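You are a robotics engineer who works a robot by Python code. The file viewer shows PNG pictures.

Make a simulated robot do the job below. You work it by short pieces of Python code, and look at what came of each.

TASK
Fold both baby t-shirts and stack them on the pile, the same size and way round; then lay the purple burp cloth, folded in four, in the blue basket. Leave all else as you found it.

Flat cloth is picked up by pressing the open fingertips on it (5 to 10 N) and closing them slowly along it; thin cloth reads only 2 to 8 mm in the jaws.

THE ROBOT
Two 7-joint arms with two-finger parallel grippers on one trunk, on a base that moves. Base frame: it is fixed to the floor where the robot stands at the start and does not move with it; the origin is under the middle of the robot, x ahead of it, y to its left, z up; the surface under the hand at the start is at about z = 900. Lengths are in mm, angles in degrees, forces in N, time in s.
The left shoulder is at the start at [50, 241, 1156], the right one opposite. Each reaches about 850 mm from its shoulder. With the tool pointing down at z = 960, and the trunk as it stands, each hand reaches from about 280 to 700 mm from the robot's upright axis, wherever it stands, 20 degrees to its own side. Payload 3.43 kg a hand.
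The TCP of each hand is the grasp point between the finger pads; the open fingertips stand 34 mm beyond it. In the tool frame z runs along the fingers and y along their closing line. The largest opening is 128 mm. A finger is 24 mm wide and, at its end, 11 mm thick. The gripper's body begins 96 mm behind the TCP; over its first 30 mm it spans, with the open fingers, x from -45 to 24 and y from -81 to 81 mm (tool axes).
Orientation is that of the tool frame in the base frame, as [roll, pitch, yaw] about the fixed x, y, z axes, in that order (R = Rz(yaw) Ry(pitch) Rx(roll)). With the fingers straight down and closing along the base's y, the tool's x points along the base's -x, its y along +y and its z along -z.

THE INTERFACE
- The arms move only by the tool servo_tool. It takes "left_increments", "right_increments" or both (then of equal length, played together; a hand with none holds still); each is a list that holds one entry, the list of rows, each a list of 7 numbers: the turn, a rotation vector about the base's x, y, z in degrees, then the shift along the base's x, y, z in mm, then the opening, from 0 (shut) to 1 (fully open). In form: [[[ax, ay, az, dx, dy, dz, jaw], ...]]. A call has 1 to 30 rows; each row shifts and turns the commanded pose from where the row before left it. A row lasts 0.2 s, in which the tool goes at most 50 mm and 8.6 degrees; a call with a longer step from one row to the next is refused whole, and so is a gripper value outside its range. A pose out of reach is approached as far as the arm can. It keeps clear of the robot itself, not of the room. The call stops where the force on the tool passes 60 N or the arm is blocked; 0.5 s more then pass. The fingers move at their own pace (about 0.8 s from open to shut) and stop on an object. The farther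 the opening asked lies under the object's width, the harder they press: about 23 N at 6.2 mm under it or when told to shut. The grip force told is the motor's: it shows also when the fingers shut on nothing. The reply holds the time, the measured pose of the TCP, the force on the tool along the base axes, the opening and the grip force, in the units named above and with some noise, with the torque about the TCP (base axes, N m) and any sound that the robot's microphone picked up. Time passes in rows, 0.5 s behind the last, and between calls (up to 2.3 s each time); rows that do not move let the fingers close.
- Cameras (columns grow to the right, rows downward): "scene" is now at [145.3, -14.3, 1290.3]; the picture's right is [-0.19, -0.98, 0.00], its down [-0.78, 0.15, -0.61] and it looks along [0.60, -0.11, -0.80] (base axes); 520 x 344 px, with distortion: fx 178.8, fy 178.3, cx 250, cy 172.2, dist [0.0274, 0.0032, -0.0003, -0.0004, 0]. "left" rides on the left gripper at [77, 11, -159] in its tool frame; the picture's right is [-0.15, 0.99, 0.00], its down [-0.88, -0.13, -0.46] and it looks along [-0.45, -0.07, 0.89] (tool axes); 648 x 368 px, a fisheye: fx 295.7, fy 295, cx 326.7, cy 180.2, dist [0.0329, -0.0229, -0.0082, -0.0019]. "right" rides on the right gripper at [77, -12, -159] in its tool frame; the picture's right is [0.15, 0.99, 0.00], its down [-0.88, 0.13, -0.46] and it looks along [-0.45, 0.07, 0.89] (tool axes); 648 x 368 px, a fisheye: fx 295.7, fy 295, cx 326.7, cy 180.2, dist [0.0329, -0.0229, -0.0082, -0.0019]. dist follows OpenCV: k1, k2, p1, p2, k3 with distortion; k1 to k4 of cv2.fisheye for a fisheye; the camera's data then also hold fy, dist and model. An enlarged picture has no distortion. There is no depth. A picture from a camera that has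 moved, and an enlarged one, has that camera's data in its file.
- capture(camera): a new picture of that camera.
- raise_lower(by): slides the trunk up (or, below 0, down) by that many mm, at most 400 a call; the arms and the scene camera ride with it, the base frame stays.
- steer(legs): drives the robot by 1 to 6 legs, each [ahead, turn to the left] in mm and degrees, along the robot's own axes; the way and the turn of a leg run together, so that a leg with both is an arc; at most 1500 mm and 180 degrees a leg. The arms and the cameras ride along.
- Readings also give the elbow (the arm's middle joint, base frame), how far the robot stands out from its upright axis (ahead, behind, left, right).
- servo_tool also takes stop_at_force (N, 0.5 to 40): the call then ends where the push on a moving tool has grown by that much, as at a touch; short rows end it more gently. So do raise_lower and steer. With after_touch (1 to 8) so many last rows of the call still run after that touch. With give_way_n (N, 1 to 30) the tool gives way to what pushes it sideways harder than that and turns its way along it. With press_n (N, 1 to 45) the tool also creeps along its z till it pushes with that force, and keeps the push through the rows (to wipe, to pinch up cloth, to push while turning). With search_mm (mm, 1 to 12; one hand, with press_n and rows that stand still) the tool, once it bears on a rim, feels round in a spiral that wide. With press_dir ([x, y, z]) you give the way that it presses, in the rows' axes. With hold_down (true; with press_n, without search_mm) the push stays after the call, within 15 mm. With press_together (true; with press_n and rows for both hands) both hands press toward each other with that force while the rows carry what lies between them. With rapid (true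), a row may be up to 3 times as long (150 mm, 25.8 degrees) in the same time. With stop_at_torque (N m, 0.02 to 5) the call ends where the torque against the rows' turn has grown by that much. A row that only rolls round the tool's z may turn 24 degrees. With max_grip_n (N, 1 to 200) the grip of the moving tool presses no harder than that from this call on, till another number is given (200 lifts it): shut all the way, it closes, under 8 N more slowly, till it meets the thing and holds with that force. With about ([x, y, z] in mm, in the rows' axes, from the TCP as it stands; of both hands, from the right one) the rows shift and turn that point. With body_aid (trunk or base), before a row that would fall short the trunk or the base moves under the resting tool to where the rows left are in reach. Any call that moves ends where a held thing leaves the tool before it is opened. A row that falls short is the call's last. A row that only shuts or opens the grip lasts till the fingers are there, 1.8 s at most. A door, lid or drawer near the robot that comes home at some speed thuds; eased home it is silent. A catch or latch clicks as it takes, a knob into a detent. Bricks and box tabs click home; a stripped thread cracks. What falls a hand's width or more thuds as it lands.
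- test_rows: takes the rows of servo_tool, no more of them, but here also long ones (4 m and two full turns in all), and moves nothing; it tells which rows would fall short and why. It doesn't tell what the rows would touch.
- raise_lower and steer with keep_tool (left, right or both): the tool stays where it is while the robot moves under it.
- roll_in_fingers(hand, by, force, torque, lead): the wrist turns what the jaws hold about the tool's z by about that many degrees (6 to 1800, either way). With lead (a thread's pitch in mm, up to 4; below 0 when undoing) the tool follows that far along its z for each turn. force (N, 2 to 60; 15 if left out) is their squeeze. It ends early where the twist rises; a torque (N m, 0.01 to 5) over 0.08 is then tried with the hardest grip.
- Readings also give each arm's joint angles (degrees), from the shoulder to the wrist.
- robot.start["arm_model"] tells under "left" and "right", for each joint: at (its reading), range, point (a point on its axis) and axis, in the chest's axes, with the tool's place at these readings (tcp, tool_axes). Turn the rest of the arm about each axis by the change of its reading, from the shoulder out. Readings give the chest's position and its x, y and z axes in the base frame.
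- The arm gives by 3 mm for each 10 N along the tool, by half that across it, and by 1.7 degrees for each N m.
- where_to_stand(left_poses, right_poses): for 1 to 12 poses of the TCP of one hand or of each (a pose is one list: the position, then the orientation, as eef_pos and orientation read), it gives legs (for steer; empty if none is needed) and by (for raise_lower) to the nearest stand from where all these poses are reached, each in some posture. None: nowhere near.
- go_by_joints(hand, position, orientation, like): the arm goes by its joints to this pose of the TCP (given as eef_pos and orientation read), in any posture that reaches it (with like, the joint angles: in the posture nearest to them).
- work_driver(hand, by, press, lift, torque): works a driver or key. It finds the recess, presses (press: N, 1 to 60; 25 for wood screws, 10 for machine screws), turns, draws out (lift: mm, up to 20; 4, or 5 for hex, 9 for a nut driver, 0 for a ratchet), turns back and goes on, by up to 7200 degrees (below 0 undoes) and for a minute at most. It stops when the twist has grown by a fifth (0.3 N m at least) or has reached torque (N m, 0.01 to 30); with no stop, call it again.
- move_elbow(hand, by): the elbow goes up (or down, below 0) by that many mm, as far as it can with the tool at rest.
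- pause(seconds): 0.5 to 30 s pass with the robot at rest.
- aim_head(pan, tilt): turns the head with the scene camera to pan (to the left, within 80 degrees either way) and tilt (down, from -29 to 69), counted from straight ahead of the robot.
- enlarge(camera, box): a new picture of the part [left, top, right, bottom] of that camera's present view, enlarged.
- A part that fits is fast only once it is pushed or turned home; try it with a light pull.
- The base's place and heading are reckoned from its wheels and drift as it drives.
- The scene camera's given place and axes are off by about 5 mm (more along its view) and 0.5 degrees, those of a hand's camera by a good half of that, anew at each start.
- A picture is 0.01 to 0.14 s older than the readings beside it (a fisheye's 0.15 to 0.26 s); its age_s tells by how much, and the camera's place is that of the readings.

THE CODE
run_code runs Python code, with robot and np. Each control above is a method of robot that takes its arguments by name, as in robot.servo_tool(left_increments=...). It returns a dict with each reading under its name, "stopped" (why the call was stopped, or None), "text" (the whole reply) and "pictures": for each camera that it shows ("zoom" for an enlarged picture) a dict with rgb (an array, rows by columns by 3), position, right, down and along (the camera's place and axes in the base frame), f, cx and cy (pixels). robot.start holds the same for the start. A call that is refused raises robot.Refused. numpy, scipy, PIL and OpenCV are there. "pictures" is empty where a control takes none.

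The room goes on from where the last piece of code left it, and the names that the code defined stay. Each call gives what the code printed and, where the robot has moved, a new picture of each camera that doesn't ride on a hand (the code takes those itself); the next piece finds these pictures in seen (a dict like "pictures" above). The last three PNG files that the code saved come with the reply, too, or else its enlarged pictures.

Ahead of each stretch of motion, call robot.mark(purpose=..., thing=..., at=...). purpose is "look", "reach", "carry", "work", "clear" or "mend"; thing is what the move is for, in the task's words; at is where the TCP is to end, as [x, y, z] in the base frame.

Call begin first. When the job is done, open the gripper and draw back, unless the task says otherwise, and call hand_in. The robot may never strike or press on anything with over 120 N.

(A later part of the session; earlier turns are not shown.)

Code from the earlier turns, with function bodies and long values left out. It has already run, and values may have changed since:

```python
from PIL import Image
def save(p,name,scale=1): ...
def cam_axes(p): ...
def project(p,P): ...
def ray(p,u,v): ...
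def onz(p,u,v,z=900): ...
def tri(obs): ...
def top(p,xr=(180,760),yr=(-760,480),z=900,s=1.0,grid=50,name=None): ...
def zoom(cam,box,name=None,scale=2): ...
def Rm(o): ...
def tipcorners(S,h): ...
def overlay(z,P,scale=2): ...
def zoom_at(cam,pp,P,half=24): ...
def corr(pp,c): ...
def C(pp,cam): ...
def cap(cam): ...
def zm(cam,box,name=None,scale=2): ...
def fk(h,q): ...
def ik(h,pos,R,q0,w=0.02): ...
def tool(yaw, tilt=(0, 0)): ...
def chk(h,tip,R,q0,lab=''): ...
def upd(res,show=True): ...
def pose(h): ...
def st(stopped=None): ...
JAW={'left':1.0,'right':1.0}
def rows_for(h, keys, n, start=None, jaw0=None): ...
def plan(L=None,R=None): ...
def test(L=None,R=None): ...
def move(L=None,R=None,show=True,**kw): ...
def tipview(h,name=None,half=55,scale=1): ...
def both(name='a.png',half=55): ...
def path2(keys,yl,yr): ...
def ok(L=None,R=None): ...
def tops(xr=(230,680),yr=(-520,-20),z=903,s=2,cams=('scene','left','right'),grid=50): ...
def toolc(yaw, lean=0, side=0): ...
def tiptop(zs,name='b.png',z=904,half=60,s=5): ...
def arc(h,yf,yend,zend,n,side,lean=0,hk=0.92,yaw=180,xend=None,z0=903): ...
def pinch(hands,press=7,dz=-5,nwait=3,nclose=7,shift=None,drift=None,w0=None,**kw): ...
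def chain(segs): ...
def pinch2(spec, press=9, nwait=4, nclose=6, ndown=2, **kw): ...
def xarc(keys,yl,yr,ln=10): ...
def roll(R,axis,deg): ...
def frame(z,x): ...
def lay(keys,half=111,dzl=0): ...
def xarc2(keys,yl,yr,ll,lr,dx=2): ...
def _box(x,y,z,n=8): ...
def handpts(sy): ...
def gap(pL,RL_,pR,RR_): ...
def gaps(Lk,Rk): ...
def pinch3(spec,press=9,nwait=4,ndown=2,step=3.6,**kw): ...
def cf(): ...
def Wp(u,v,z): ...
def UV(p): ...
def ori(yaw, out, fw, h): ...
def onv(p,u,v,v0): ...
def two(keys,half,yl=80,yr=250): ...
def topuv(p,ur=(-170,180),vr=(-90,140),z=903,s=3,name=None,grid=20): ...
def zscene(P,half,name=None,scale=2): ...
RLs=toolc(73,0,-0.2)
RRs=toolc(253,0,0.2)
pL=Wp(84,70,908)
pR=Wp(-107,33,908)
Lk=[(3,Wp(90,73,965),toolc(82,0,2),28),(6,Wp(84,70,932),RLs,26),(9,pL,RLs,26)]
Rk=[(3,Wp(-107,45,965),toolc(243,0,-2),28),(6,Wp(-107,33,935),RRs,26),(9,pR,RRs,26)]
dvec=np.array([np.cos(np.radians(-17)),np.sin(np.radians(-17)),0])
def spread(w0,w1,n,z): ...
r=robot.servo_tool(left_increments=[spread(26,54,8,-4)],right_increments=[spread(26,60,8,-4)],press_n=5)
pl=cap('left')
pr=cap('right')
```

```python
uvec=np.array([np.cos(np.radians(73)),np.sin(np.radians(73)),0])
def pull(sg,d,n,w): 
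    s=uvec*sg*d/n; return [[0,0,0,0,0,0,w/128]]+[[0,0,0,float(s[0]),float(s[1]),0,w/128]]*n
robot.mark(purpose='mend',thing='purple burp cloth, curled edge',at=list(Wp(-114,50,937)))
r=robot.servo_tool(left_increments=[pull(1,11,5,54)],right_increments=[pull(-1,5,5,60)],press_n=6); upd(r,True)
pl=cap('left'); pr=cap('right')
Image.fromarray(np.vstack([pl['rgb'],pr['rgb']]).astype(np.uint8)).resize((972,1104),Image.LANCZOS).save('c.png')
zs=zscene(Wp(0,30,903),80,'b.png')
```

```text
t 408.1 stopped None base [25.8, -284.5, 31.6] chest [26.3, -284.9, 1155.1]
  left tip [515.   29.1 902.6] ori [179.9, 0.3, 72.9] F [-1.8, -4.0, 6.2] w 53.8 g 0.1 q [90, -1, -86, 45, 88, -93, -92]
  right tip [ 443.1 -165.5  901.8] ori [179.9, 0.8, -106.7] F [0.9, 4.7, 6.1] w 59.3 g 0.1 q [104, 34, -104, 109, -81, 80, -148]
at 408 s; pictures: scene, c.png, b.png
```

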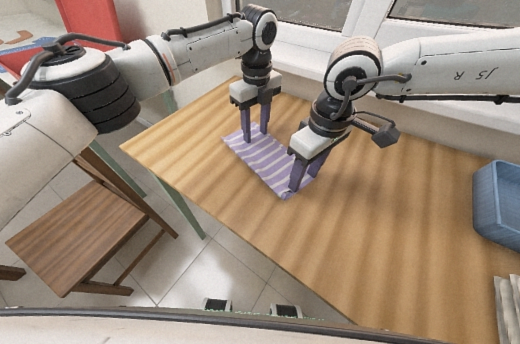

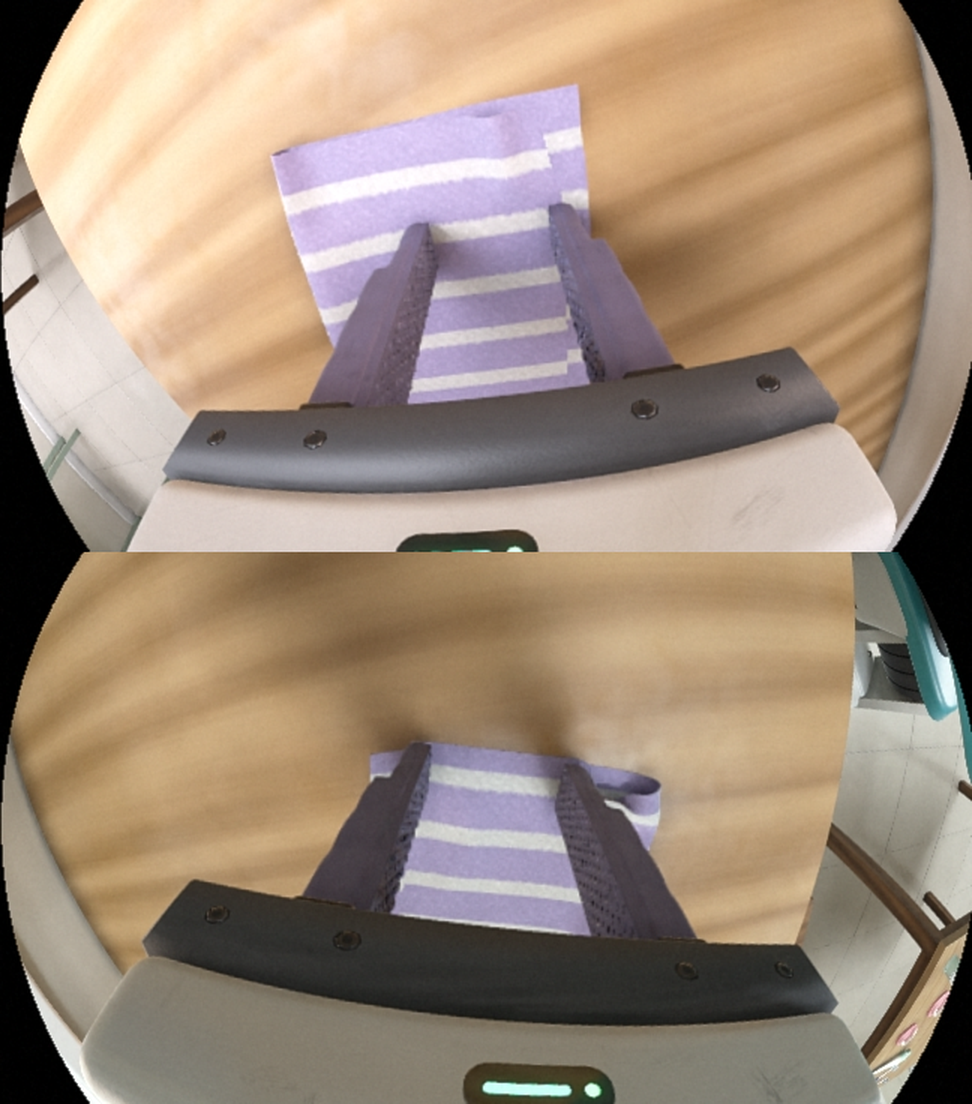

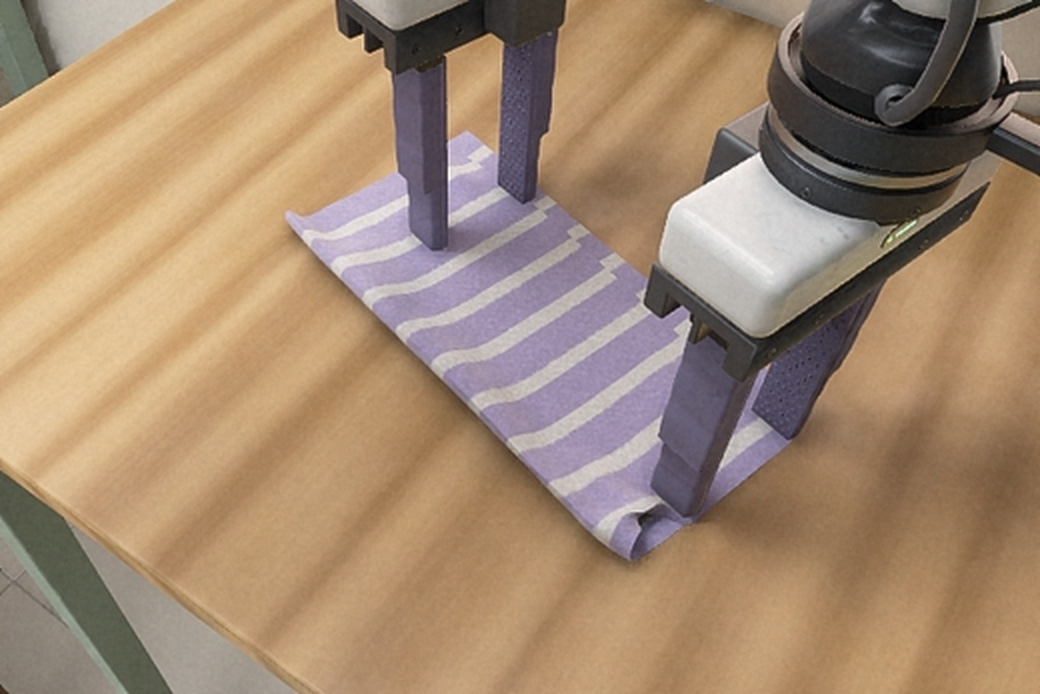

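```python
pl0=pose('left')[0]; pr0=pose('right')[0]
Lk=[(2,pl0-uvec*7+[0,0,1],RLs,54),(4,pl0-uvec*8+[0,0,25],toolc(76),52),(11,Wp(85,20,990),toolc(118,6),46),(18,Wp(25,-20,990),toolc(163,10),44)]
Rk=[(2,pr0+uvec*4+[0,0,1],RRs,60),(4,pr0+uvec*5+[0,0,25],toolc(250),56),(11,Wp(-85,95,990),toolc(208,-2),46),(18,Wp(-5,118,990),toolc(163,-10),44)]
print(gaps(Lk,Rk))
if ok(Lk,Rk):
    robot.mark(purpose='reach',thing='purple burp cloth, middle of the strip',at=list(Wp(-5,124,1023)))
    r=move(Lk,Rk)
    pl=cap('left'); pr=cap('right'); zs=zscene(Wp(0,40,903),80,'a.png')
    topuv(pl,vr=(-60,160),name='b.png'); topuv(pr,vr=(-60,160),name='c.png')
```

```text
[93, 86, 85, 84, 83, 72, 59, 51, 51, 53, 65, 61, 56, 59, 51, 48, 48, 53]
every row is in reach
t 412.1 stopped None base [25.8, -284.5, 31.6] chest [27.1, -284.8, 1155.9]
  left tip [399.  -16.8 987.3] ori [-179.6, 9.5, 163.4] F [0.9, -1.2, 2.4] w 44.9 g 0.1 q [96, 24, -79, 99, 93, -93, 28]
  right tip [530.6 -72.6 988.1] ori [179.9, -10.6, 163.2] F [-1.0, -1.1, 0.3] w 44.6 g 0.0 q [108, 16, -104, 61, -60, 90, -89]
at 412 s; pictures: scene, a.png, b.png, c.png
```

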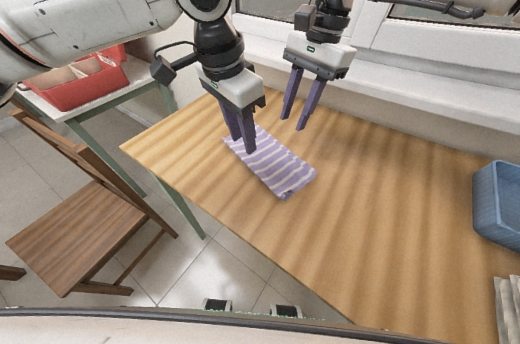

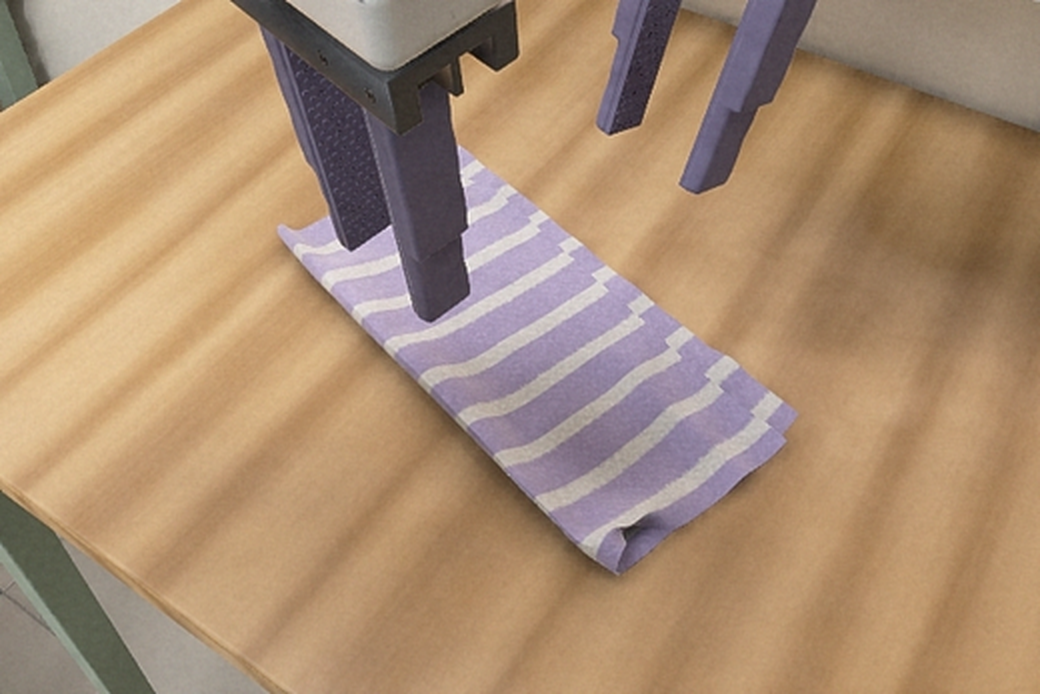

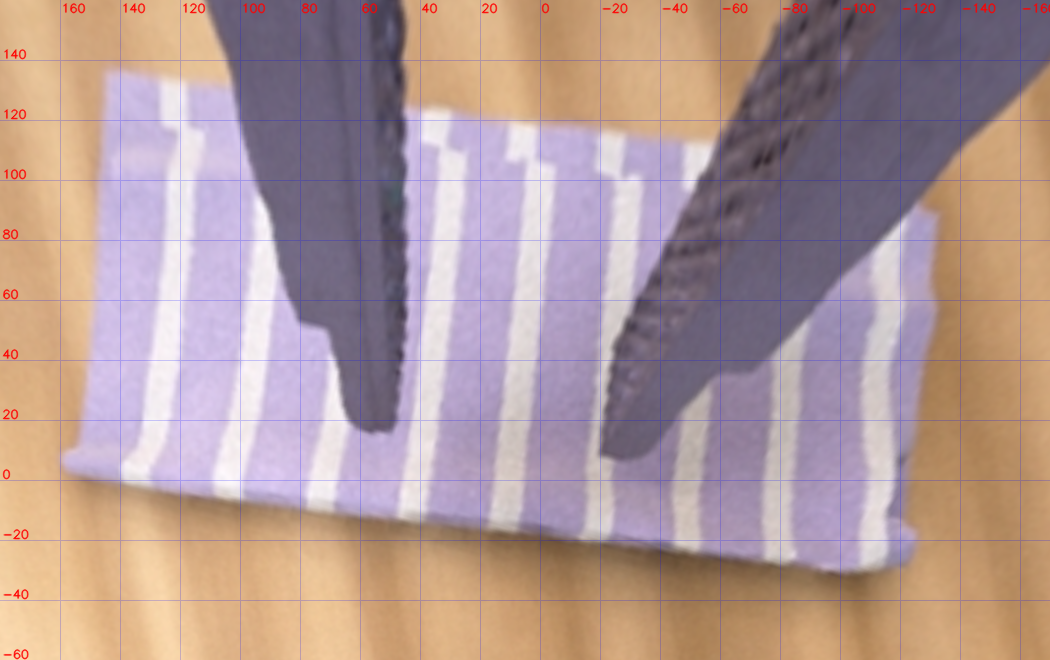

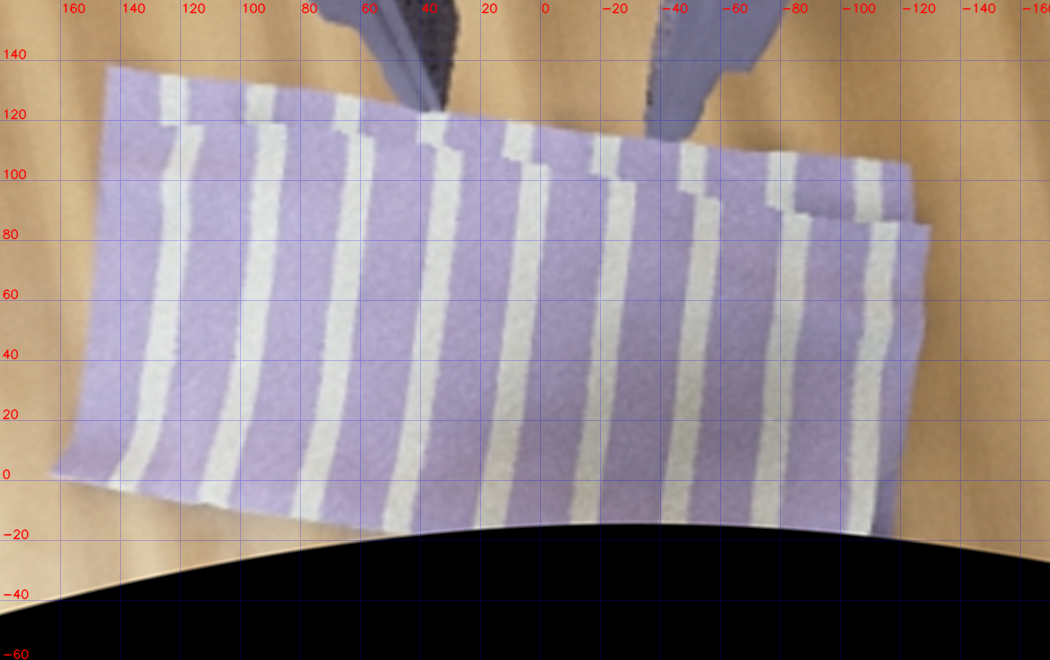

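```python
RLm=toolc(165,11,0); RRm=toolc(165,-11,0)
pLm=Wp(18.5,2,915); pRm=Wp(9,103,915)
Lk=[(3,Wp(21,-6,950),RLm,44),(6,pLm,RLm,44)]; Rk=[(3,Wp(5,108,950),RRm,44),(6,pRm,RRm,44)]
print(gaps(Lk,Rk))
if ok(Lk,Rk):
    robot.mark(purpose='reach',thing='purple burp cloth, middle of the strip',at=list(Wp(8,110,938)))
    r=move(Lk,Rk)
    a,b=both('a.png',half=80); tiptop({'left':a,'right':b},'b.png',z=903)
```

```text
[49, 42, 35, 29, 24, 21]
every row is in reach
t 413.7 stopped None base [25.8, -284.5, 31.6] chest [27.0, -284.6, 1156.4]
  left tip [420.1 -27.6 914.4] ori [179.8, 10.9, 164.6] F [-1.4, -1.7, 2.3] w 44.9 g 0.0 q [89, 22, -85, 98, 84, -85, 30]
  right tip [517.3 -55.5 914.2] ori [179.9, -10.8, 164.8] F [0.6, -0.7, 0.6] w 44.6 g 0.0 q [101, 14, -106, 62, -64, 83, -89]
at 414 s; pictures: scene, a.png, b.png
```

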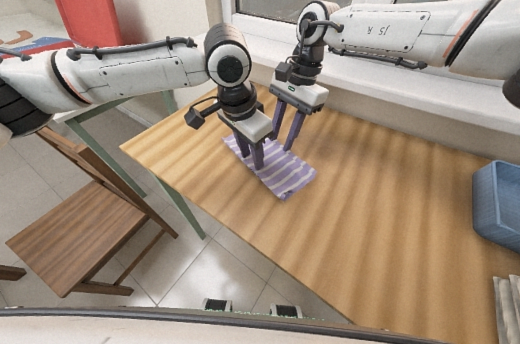

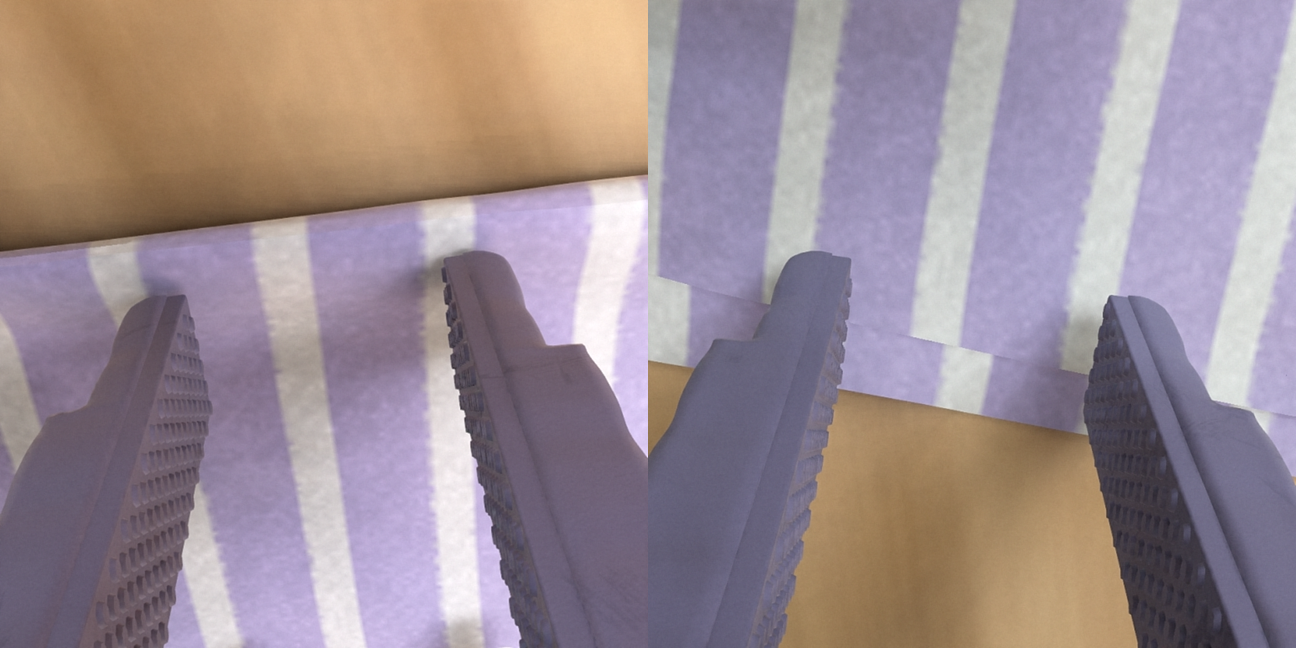

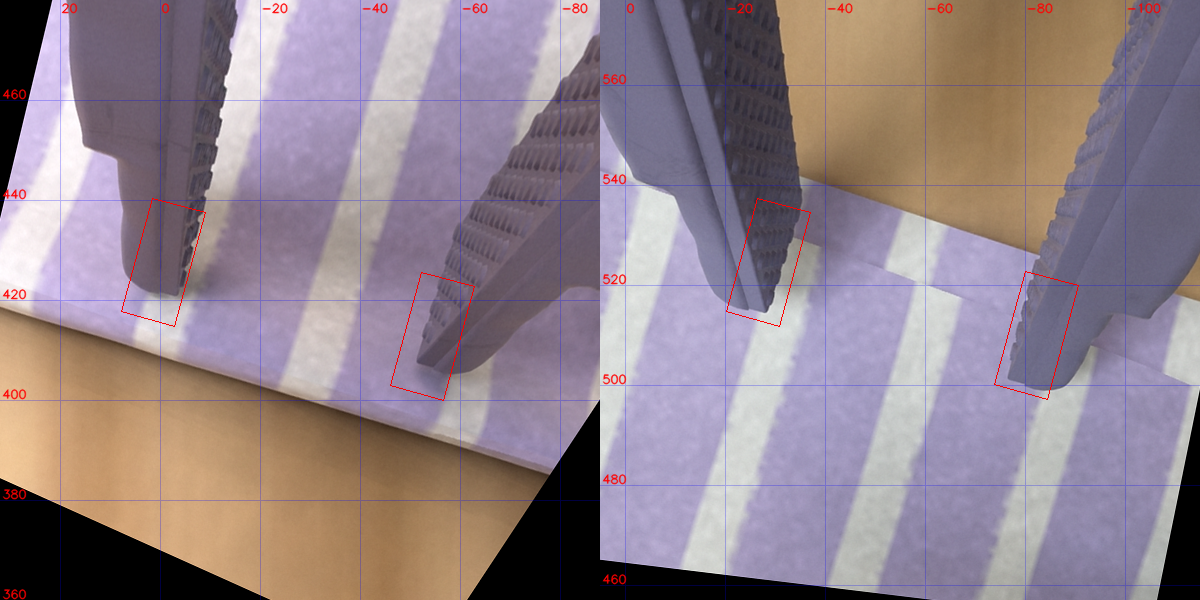

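```python
RLm=toolc(164,11,0); RRm=toolc(163.5,-11,0)
robot.mark(purpose='work',thing='purple burp cloth, second fold',at=list(Wp(8,110,938)))
r=pinch3({'left':(Wp(19,0,906),RLm),'right':(Wp(9,103.5,905),RRm)},press=7,nwait=4,ndown=3,step=3.2)
a,b=both('a.png',half=80)
zs=zscene(Wp(0,40,903),80,'b.png')
```

```text
t 423.2 stopped None base [25.8, -284.5, 31.6] chest [26.3, -285.1, 1156.4]
  left tip [419.8 -27.9 904.7] ori [-179.9, 11.4, 164.2] F [0.2, -2.4, 6.7] w 3.9 g 3.1 q [88, 22, -85, 99, 83, -84, 29]
  right tip [517.3 -53.9 903.5] ori [-180.0, -11.4, 163.3] F [1.0, -2.3, 7.7] w 5.8 g 5.4 q [99, 14, -105, 62, -64, 82, -88]
at 423 s; pictures: scene, a.png, b.png
```

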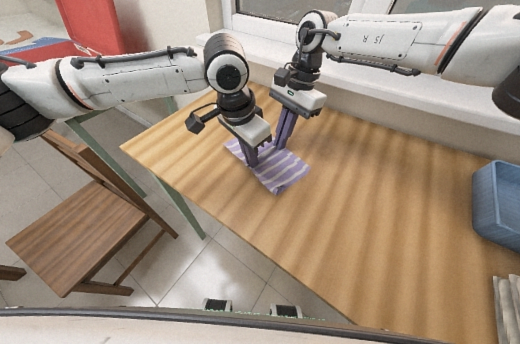

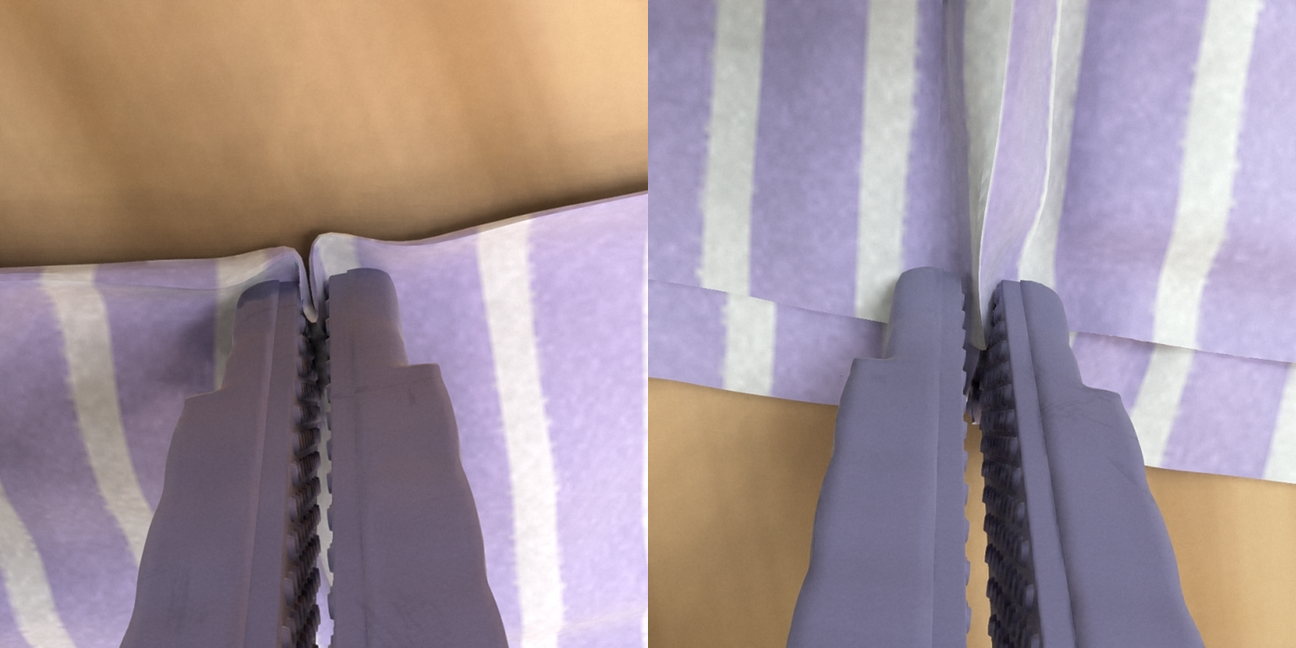

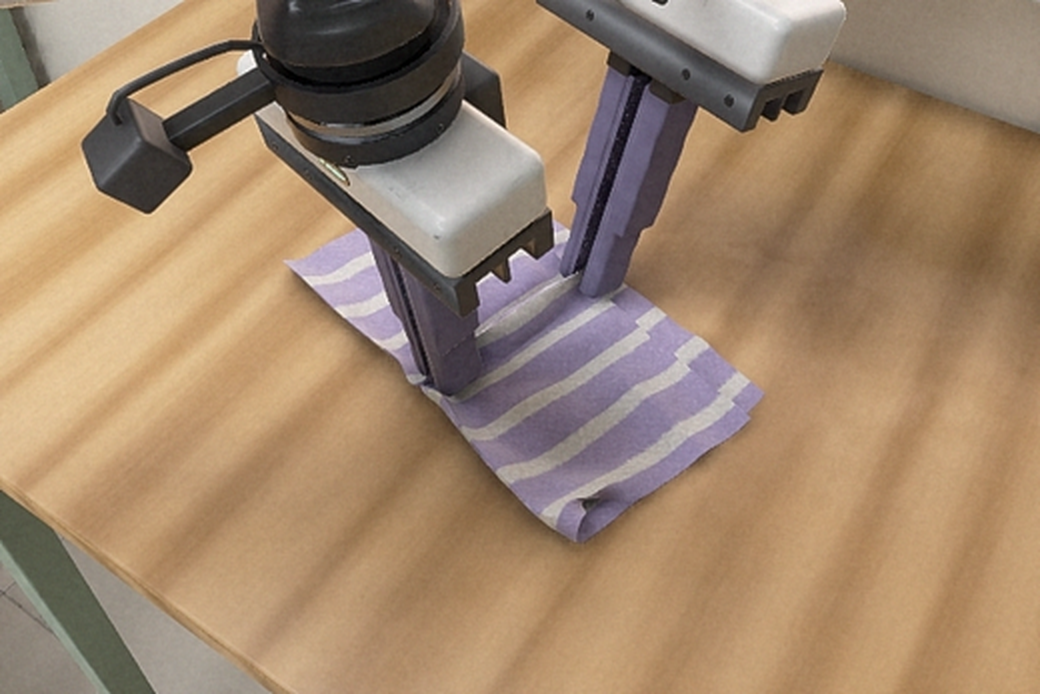

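```python
def mid(keys,yaw=164):
    L=[];R=[]
    for t,du,z,sd,j in keys:
        L.append((t,Wp(19+du,0+du*0.1,z),toolc(yaw,11,sd),j)); R.append((t,Wp(9+du,104+du*0.1,z),toolc(yaw,-11,sd),j))
    return L,R
Lk,Rk=mid([(3,0,935,2,0),(7,-3,1010,10,0),(11,-15,1085,20,0)])
print(gaps(Lk,Rk))
if ok(Lk,Rk):
    robot.mark(purpose='work',thing='purple burp cloth, second fold',at=list(Wp(-18,108,1116)))
    r=move(Lk,Rk)
    zs=zscene(Wp(0,50,1020),80,'a.png')
    pl=cap('left'); pr=cap('right'); Image.fromarray(np.vstack([pl['rgb'],pr['rgb']]).astype(np.uint8)).resize((972,1104),Image.LANCZOS).save('c.png')
```

```text
[24, 24, 24, 24, 24, 24, 23, 23, 22, 20, 20]
every row is in reach
t 425.9 stopped None base [25.8, -284.5, 31.6] chest [27.1, -284.5, 1156.0]
  left tip [ 414.3  -41.8 1081.9] ori [159.9, 10.8, 164.0] F [0.0, -3.5, 0.4] w 2.3 g 22.9 q [115, 10, -85, 95, 93, -101, 39]
  right tip [ 515.5  -69.9 1080.3] ori [160.2, -10.9, 164.3] F [-1.0, 0.8, -1.5] w 2.5 g 23.6 q [116, 32, -97, 83, -62, 78, -79]
at 426 s; pictures: scene, a.png, c.png
```

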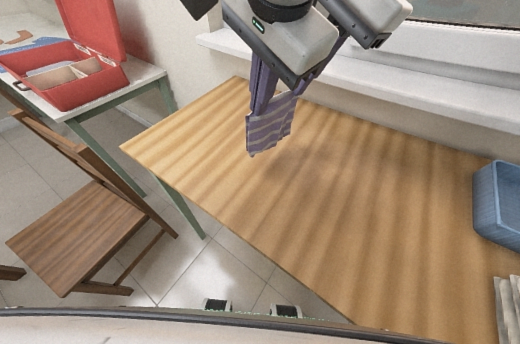

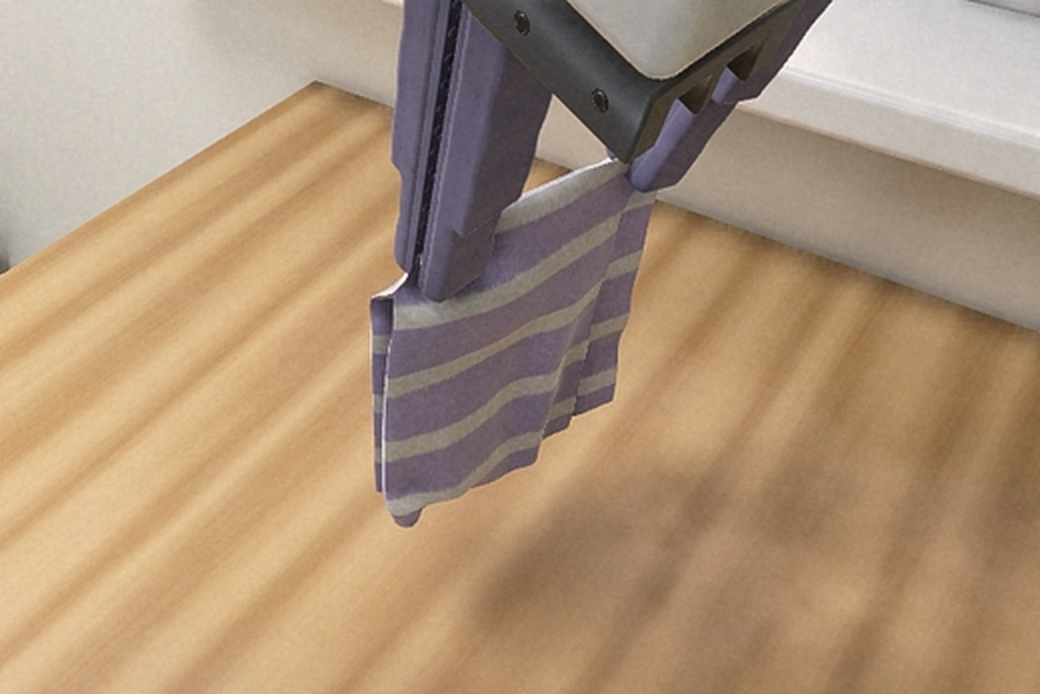

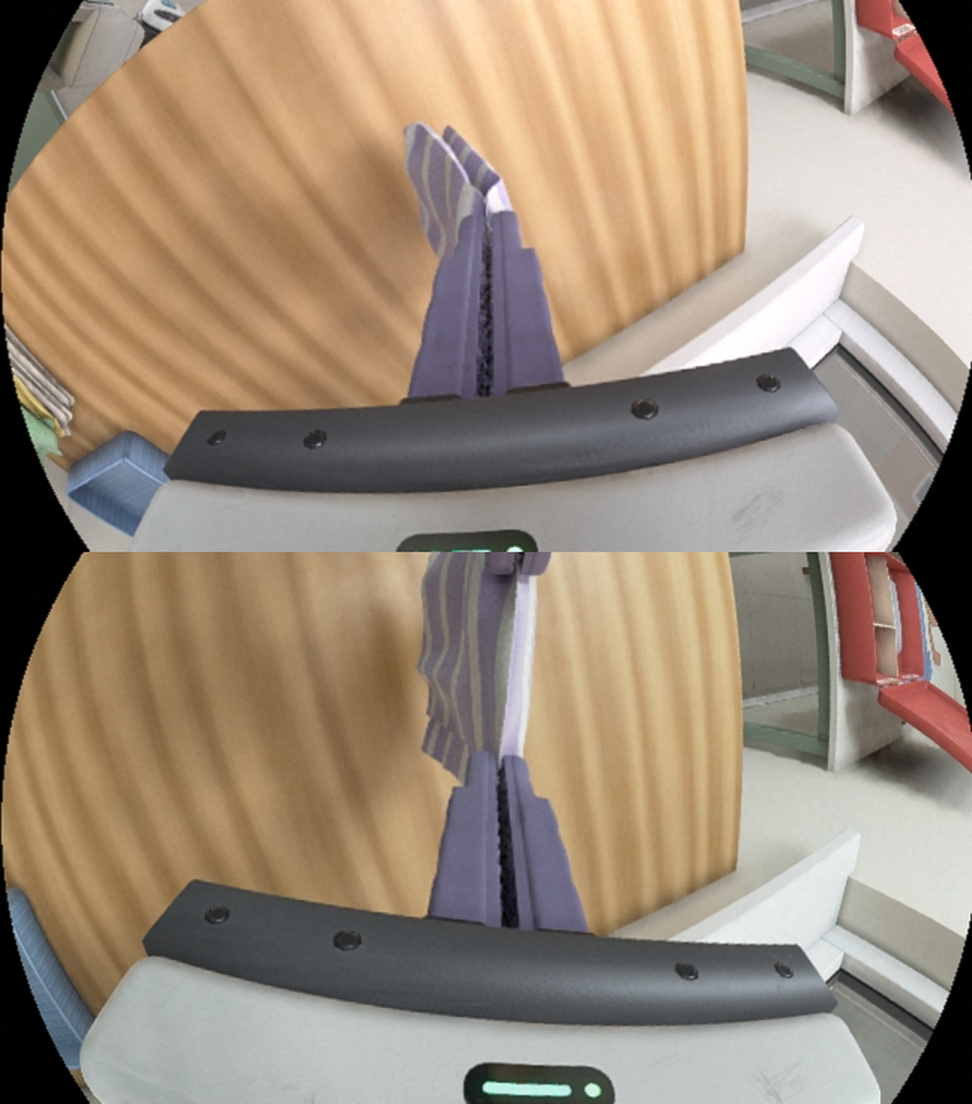

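```python
zs=zscene(Wp(-15,60,1030),42,'a.png',2)
c=project(pl,np.array(Wp(0,10,1030))); zl=zm('left',[c[0]-60,c[1]-60,c[0]+60,c[1]+60],'b.png',1.4)
c=project(pr,np.array(Wp(-10,90,1050))); zr=zm('right',[c[0]-70,c[1]-80,c[0]+70,c[1]+60],'c.png',1.4)
```

```text
at 427 s; pictures: a.png, b.png, c.png
```

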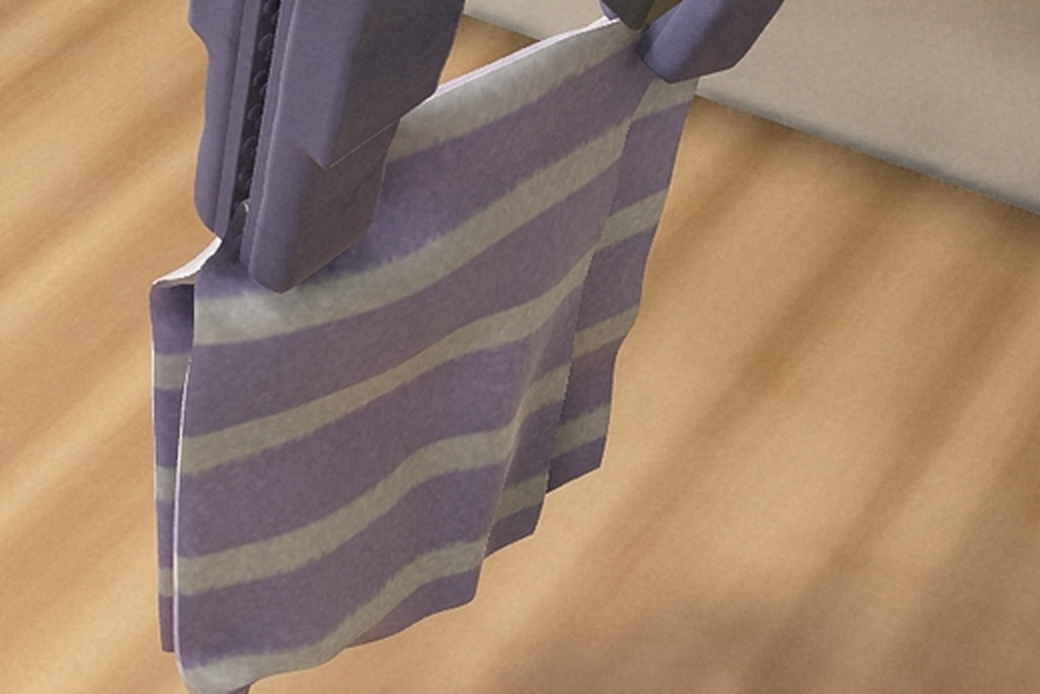

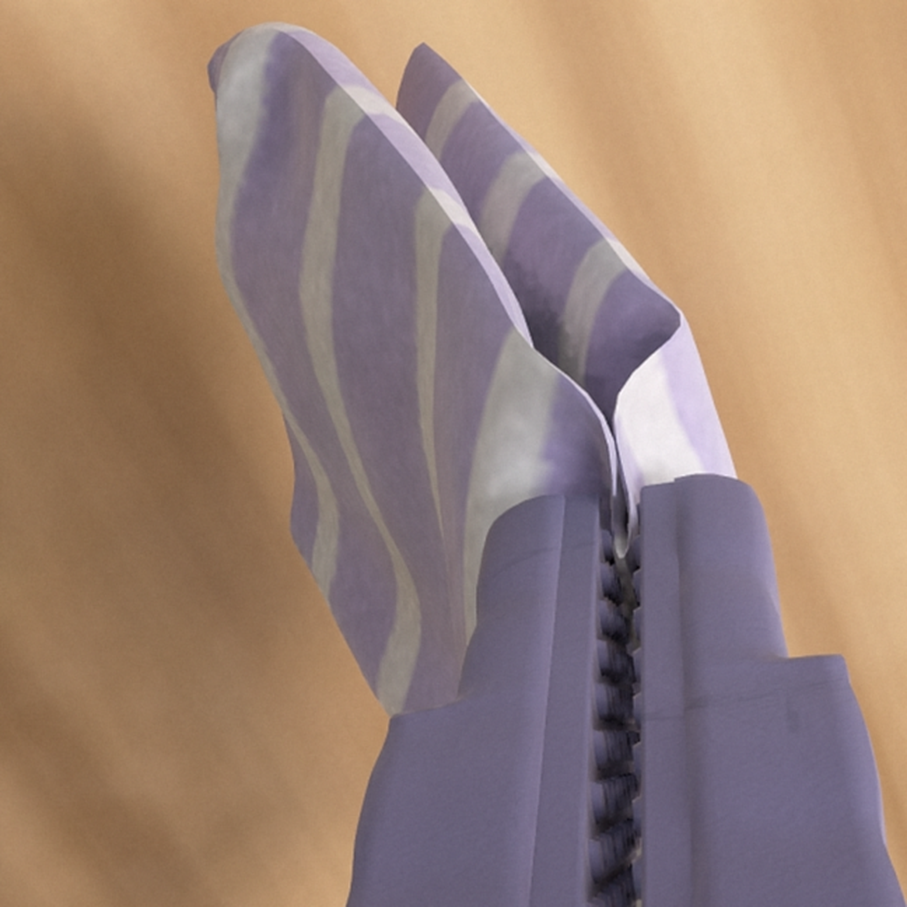

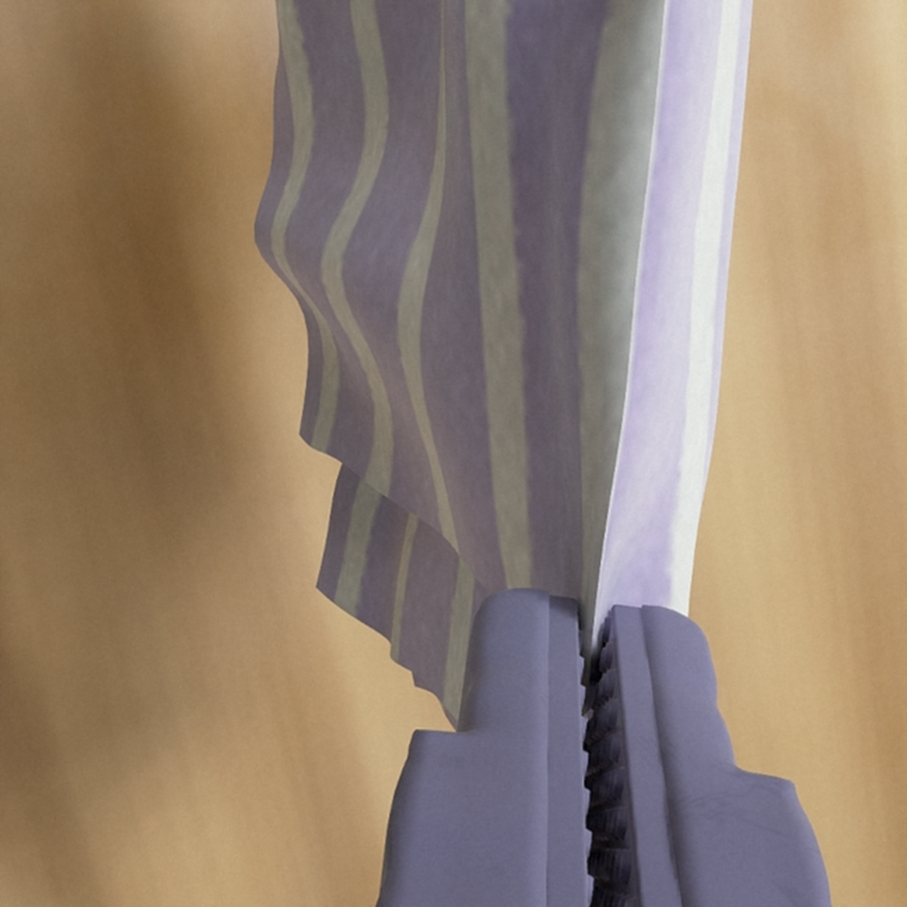

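```python
robot.mark(purpose='carry',thing='purple burp cloth, folded in four',at=[482,-540,1113])
r=robot.steer(legs=[[0,-52]]); upd(r,True)
zs=zscene([600,-590,940],75,'a.png')
pl=cap('left'); pr=cap('right'); Image.fromarray(np.vstack([pl['rgb'],pr['rgb']]).astype(np.uint8)).resize((972,1104),Image.LANCZOS).save('c.png')
```

```text
t 430.0 stopped None base [30.7, -284.8, -21.0] chest [27.2, -284.4, 1156.0]
  left tip [ 456.5 -441.3 1082.5] ori [159.9, 10.8, 111.8] F [-0.8, -1.4, 1.0] w 2.3 g 22.9 q [115, 10, -85, 95, 93, -101, 39]
  right tip [ 495.3 -538.8 1080. ] ori [160.2, -10.9, 111.7] F [0.2, 0.1, -1.2] w 2.5 g 22.8 q [116, 32, -97, 84, -62, 78, -79]
at 431 s; pictures: scene, a.png, c.png
```

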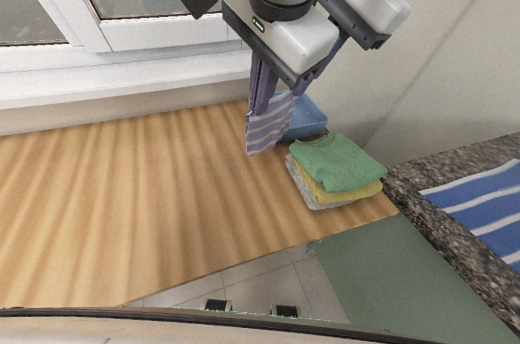

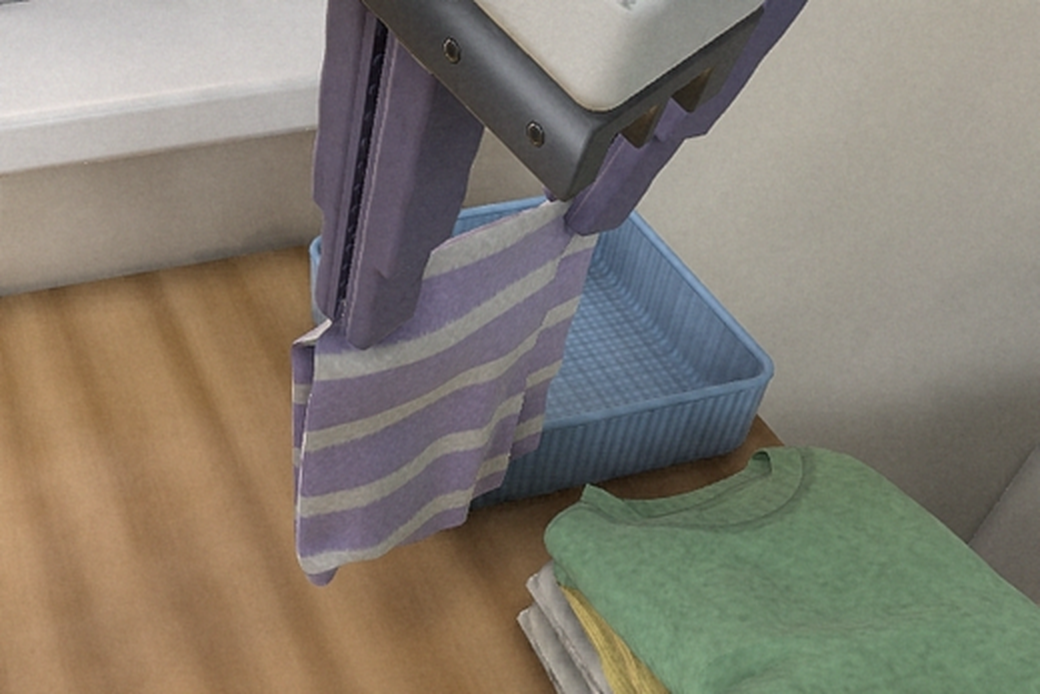

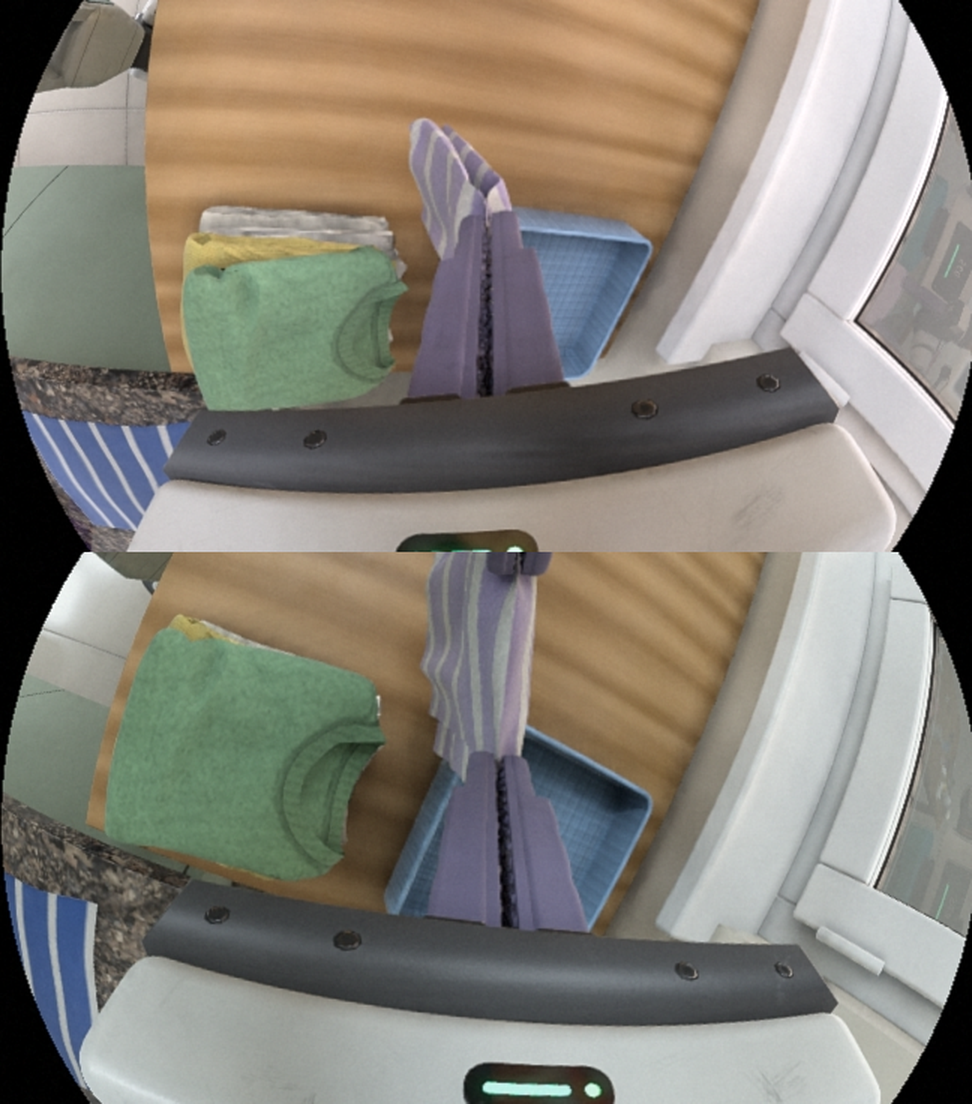

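```python
def bk(keys,yc=-597,half=52.3,yaw=90):
    e=np.array([np.cos(np.radians(yaw)),np.sin(np.radians(yaw))])
    return ([(t,[x+half*e[0],yc+half*e[1],z],toolc(yaw,11,sd),j) for t,x,z,sd,j in keys],[(t,[x-half*e[0],yc-half*e[1],z],toolc(yaw,-11,sd),j) for t,x,z,sd,j in keys])
L1,R1=bk([(5,560,1092,26,0)],yc=-535,yaw=100); L2,R2=bk([(11,655,1085,33,0)],yc=-597,yaw=89)
Lk,Rk=L1+L2,R1+R2
print(gaps(Lk,Rk))
if ok(Lk,Rk):
    robot.mark(purpose='carry',thing='purple burp cloth, folded in four',at=[636,-655,1113])
    r=move(Lk,Rk)
    zs=zscene([625,-597,960],55,'a.png')
    pl=cap('left'); pr=cap('right'); Image.fromarray(np.vstack([pl['rgb'],pr['rgb']]).astype(np.uint8)).resize((972,1104),Image.LANCZOS).save('c.png')
```

```text
[18, 18, 17, 16, 16, 15, 14, 12, 11, 11, 10]
every row is in reach
t 433.6 stopped None base [30.7, -284.8, -21.0] chest [27.0, -284.5, 1156.1]
  left tip [ 656.1 -544.8 1085.4] ori [147.1, 11.0, 88.8] F [-2.5, -2.0, 1.2] w 2.3 g 22.9 q [108, -4, -90, 50, 76, -81, -12]
  right tip [ 654.1 -649.2 1084.3] ori [146.9, -10.8, 88.8] F [0.6, 1.2, 0.2] w 2.3 g 23.4 q [109, 23, -98, 54, -73, 65, -76]
at 434 s; pictures: scene, a.png, c.png
```

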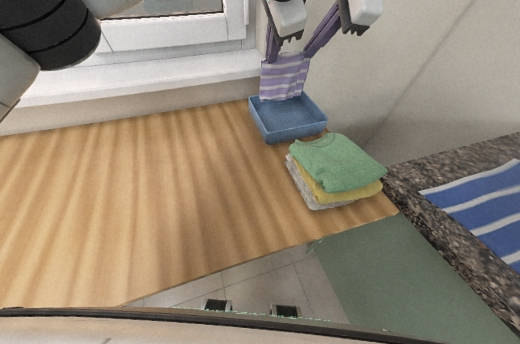

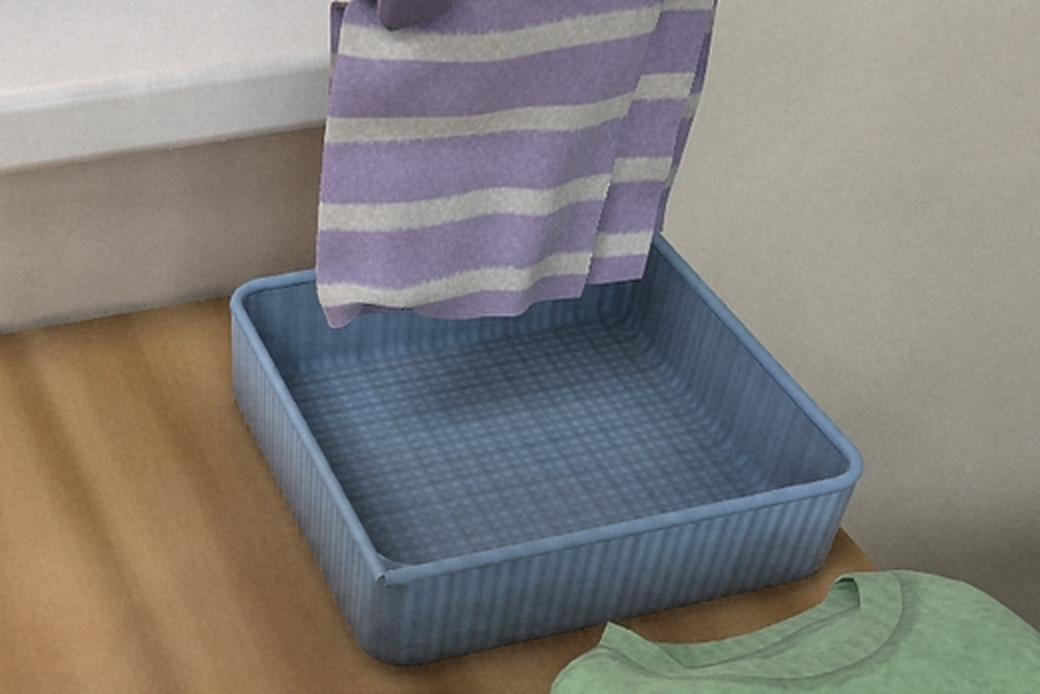

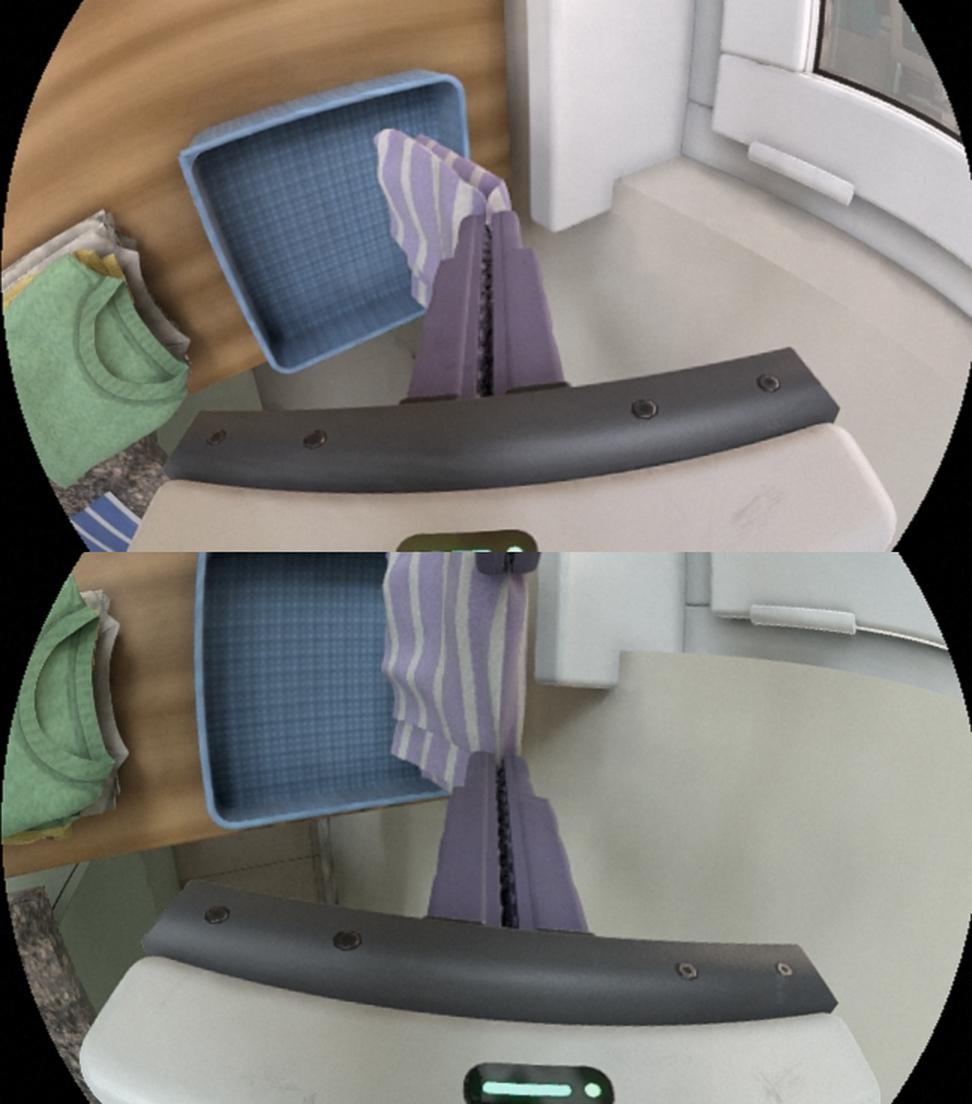

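```python
for n,o in {'rim near L':[(zs,382/2,579/2),(pl,183/1.5,155/1.5)],
 'rim near R':[(zs,856/2,470/2),(pl,280/1.5,369/1.5),(pr,219/1.5,(822-552)/1.5)],
 'rim far L':[(zs,238/2,293/2),(pl,456/1.5,79/1.5)],
 'cloth bot L':[(zs,336/2,327/2),(pl,376/1.5,139/1.5)],
 'cloth bot R':[(zs,643/2,278/2),(pr,391/1.5,(754-552)/1.5),(pl,413/1.5,301/1.5)],
 'cloth bot R2':[(zs,581/2,297/2),(pr,394/1.5,(719-552)/1.5)],
 }.items(): 
    X,e=tri(o); print(n,X.round(1),np.round(e,1))
top(pl,xr=(490,760),yr=(-740,-460),z=950,s=2.5,grid=20,name='a.png')
top(pl,xr=(490,760),yr=(-740,-460),z=905,s=2.5,grid=20,name='b.png')
top(zs,xr=(490,760),yr=(-740,-460),z=905,s=2.5,grid=20,name='c.png')
```

```text
rim near L [ 525.1 -499.4  949.6] [0.6 0.6]
rim near R [ 527.  -689.5  951.4] [0.6 1.6 1.3]
rim far L [ 717.3 -504.2  949.6] [0.4 0.4]
cloth bot L [ 643. -523.  974.] [1. 1.]
cloth bot R [ 645.6 -657.1  972.4] [2.6 1.9 3.4]
cloth bot R2 [ 653.2 -633.6  961.2] [0.7 0.7]
at 434 s; pictures: a.png, b.png, c.png
```

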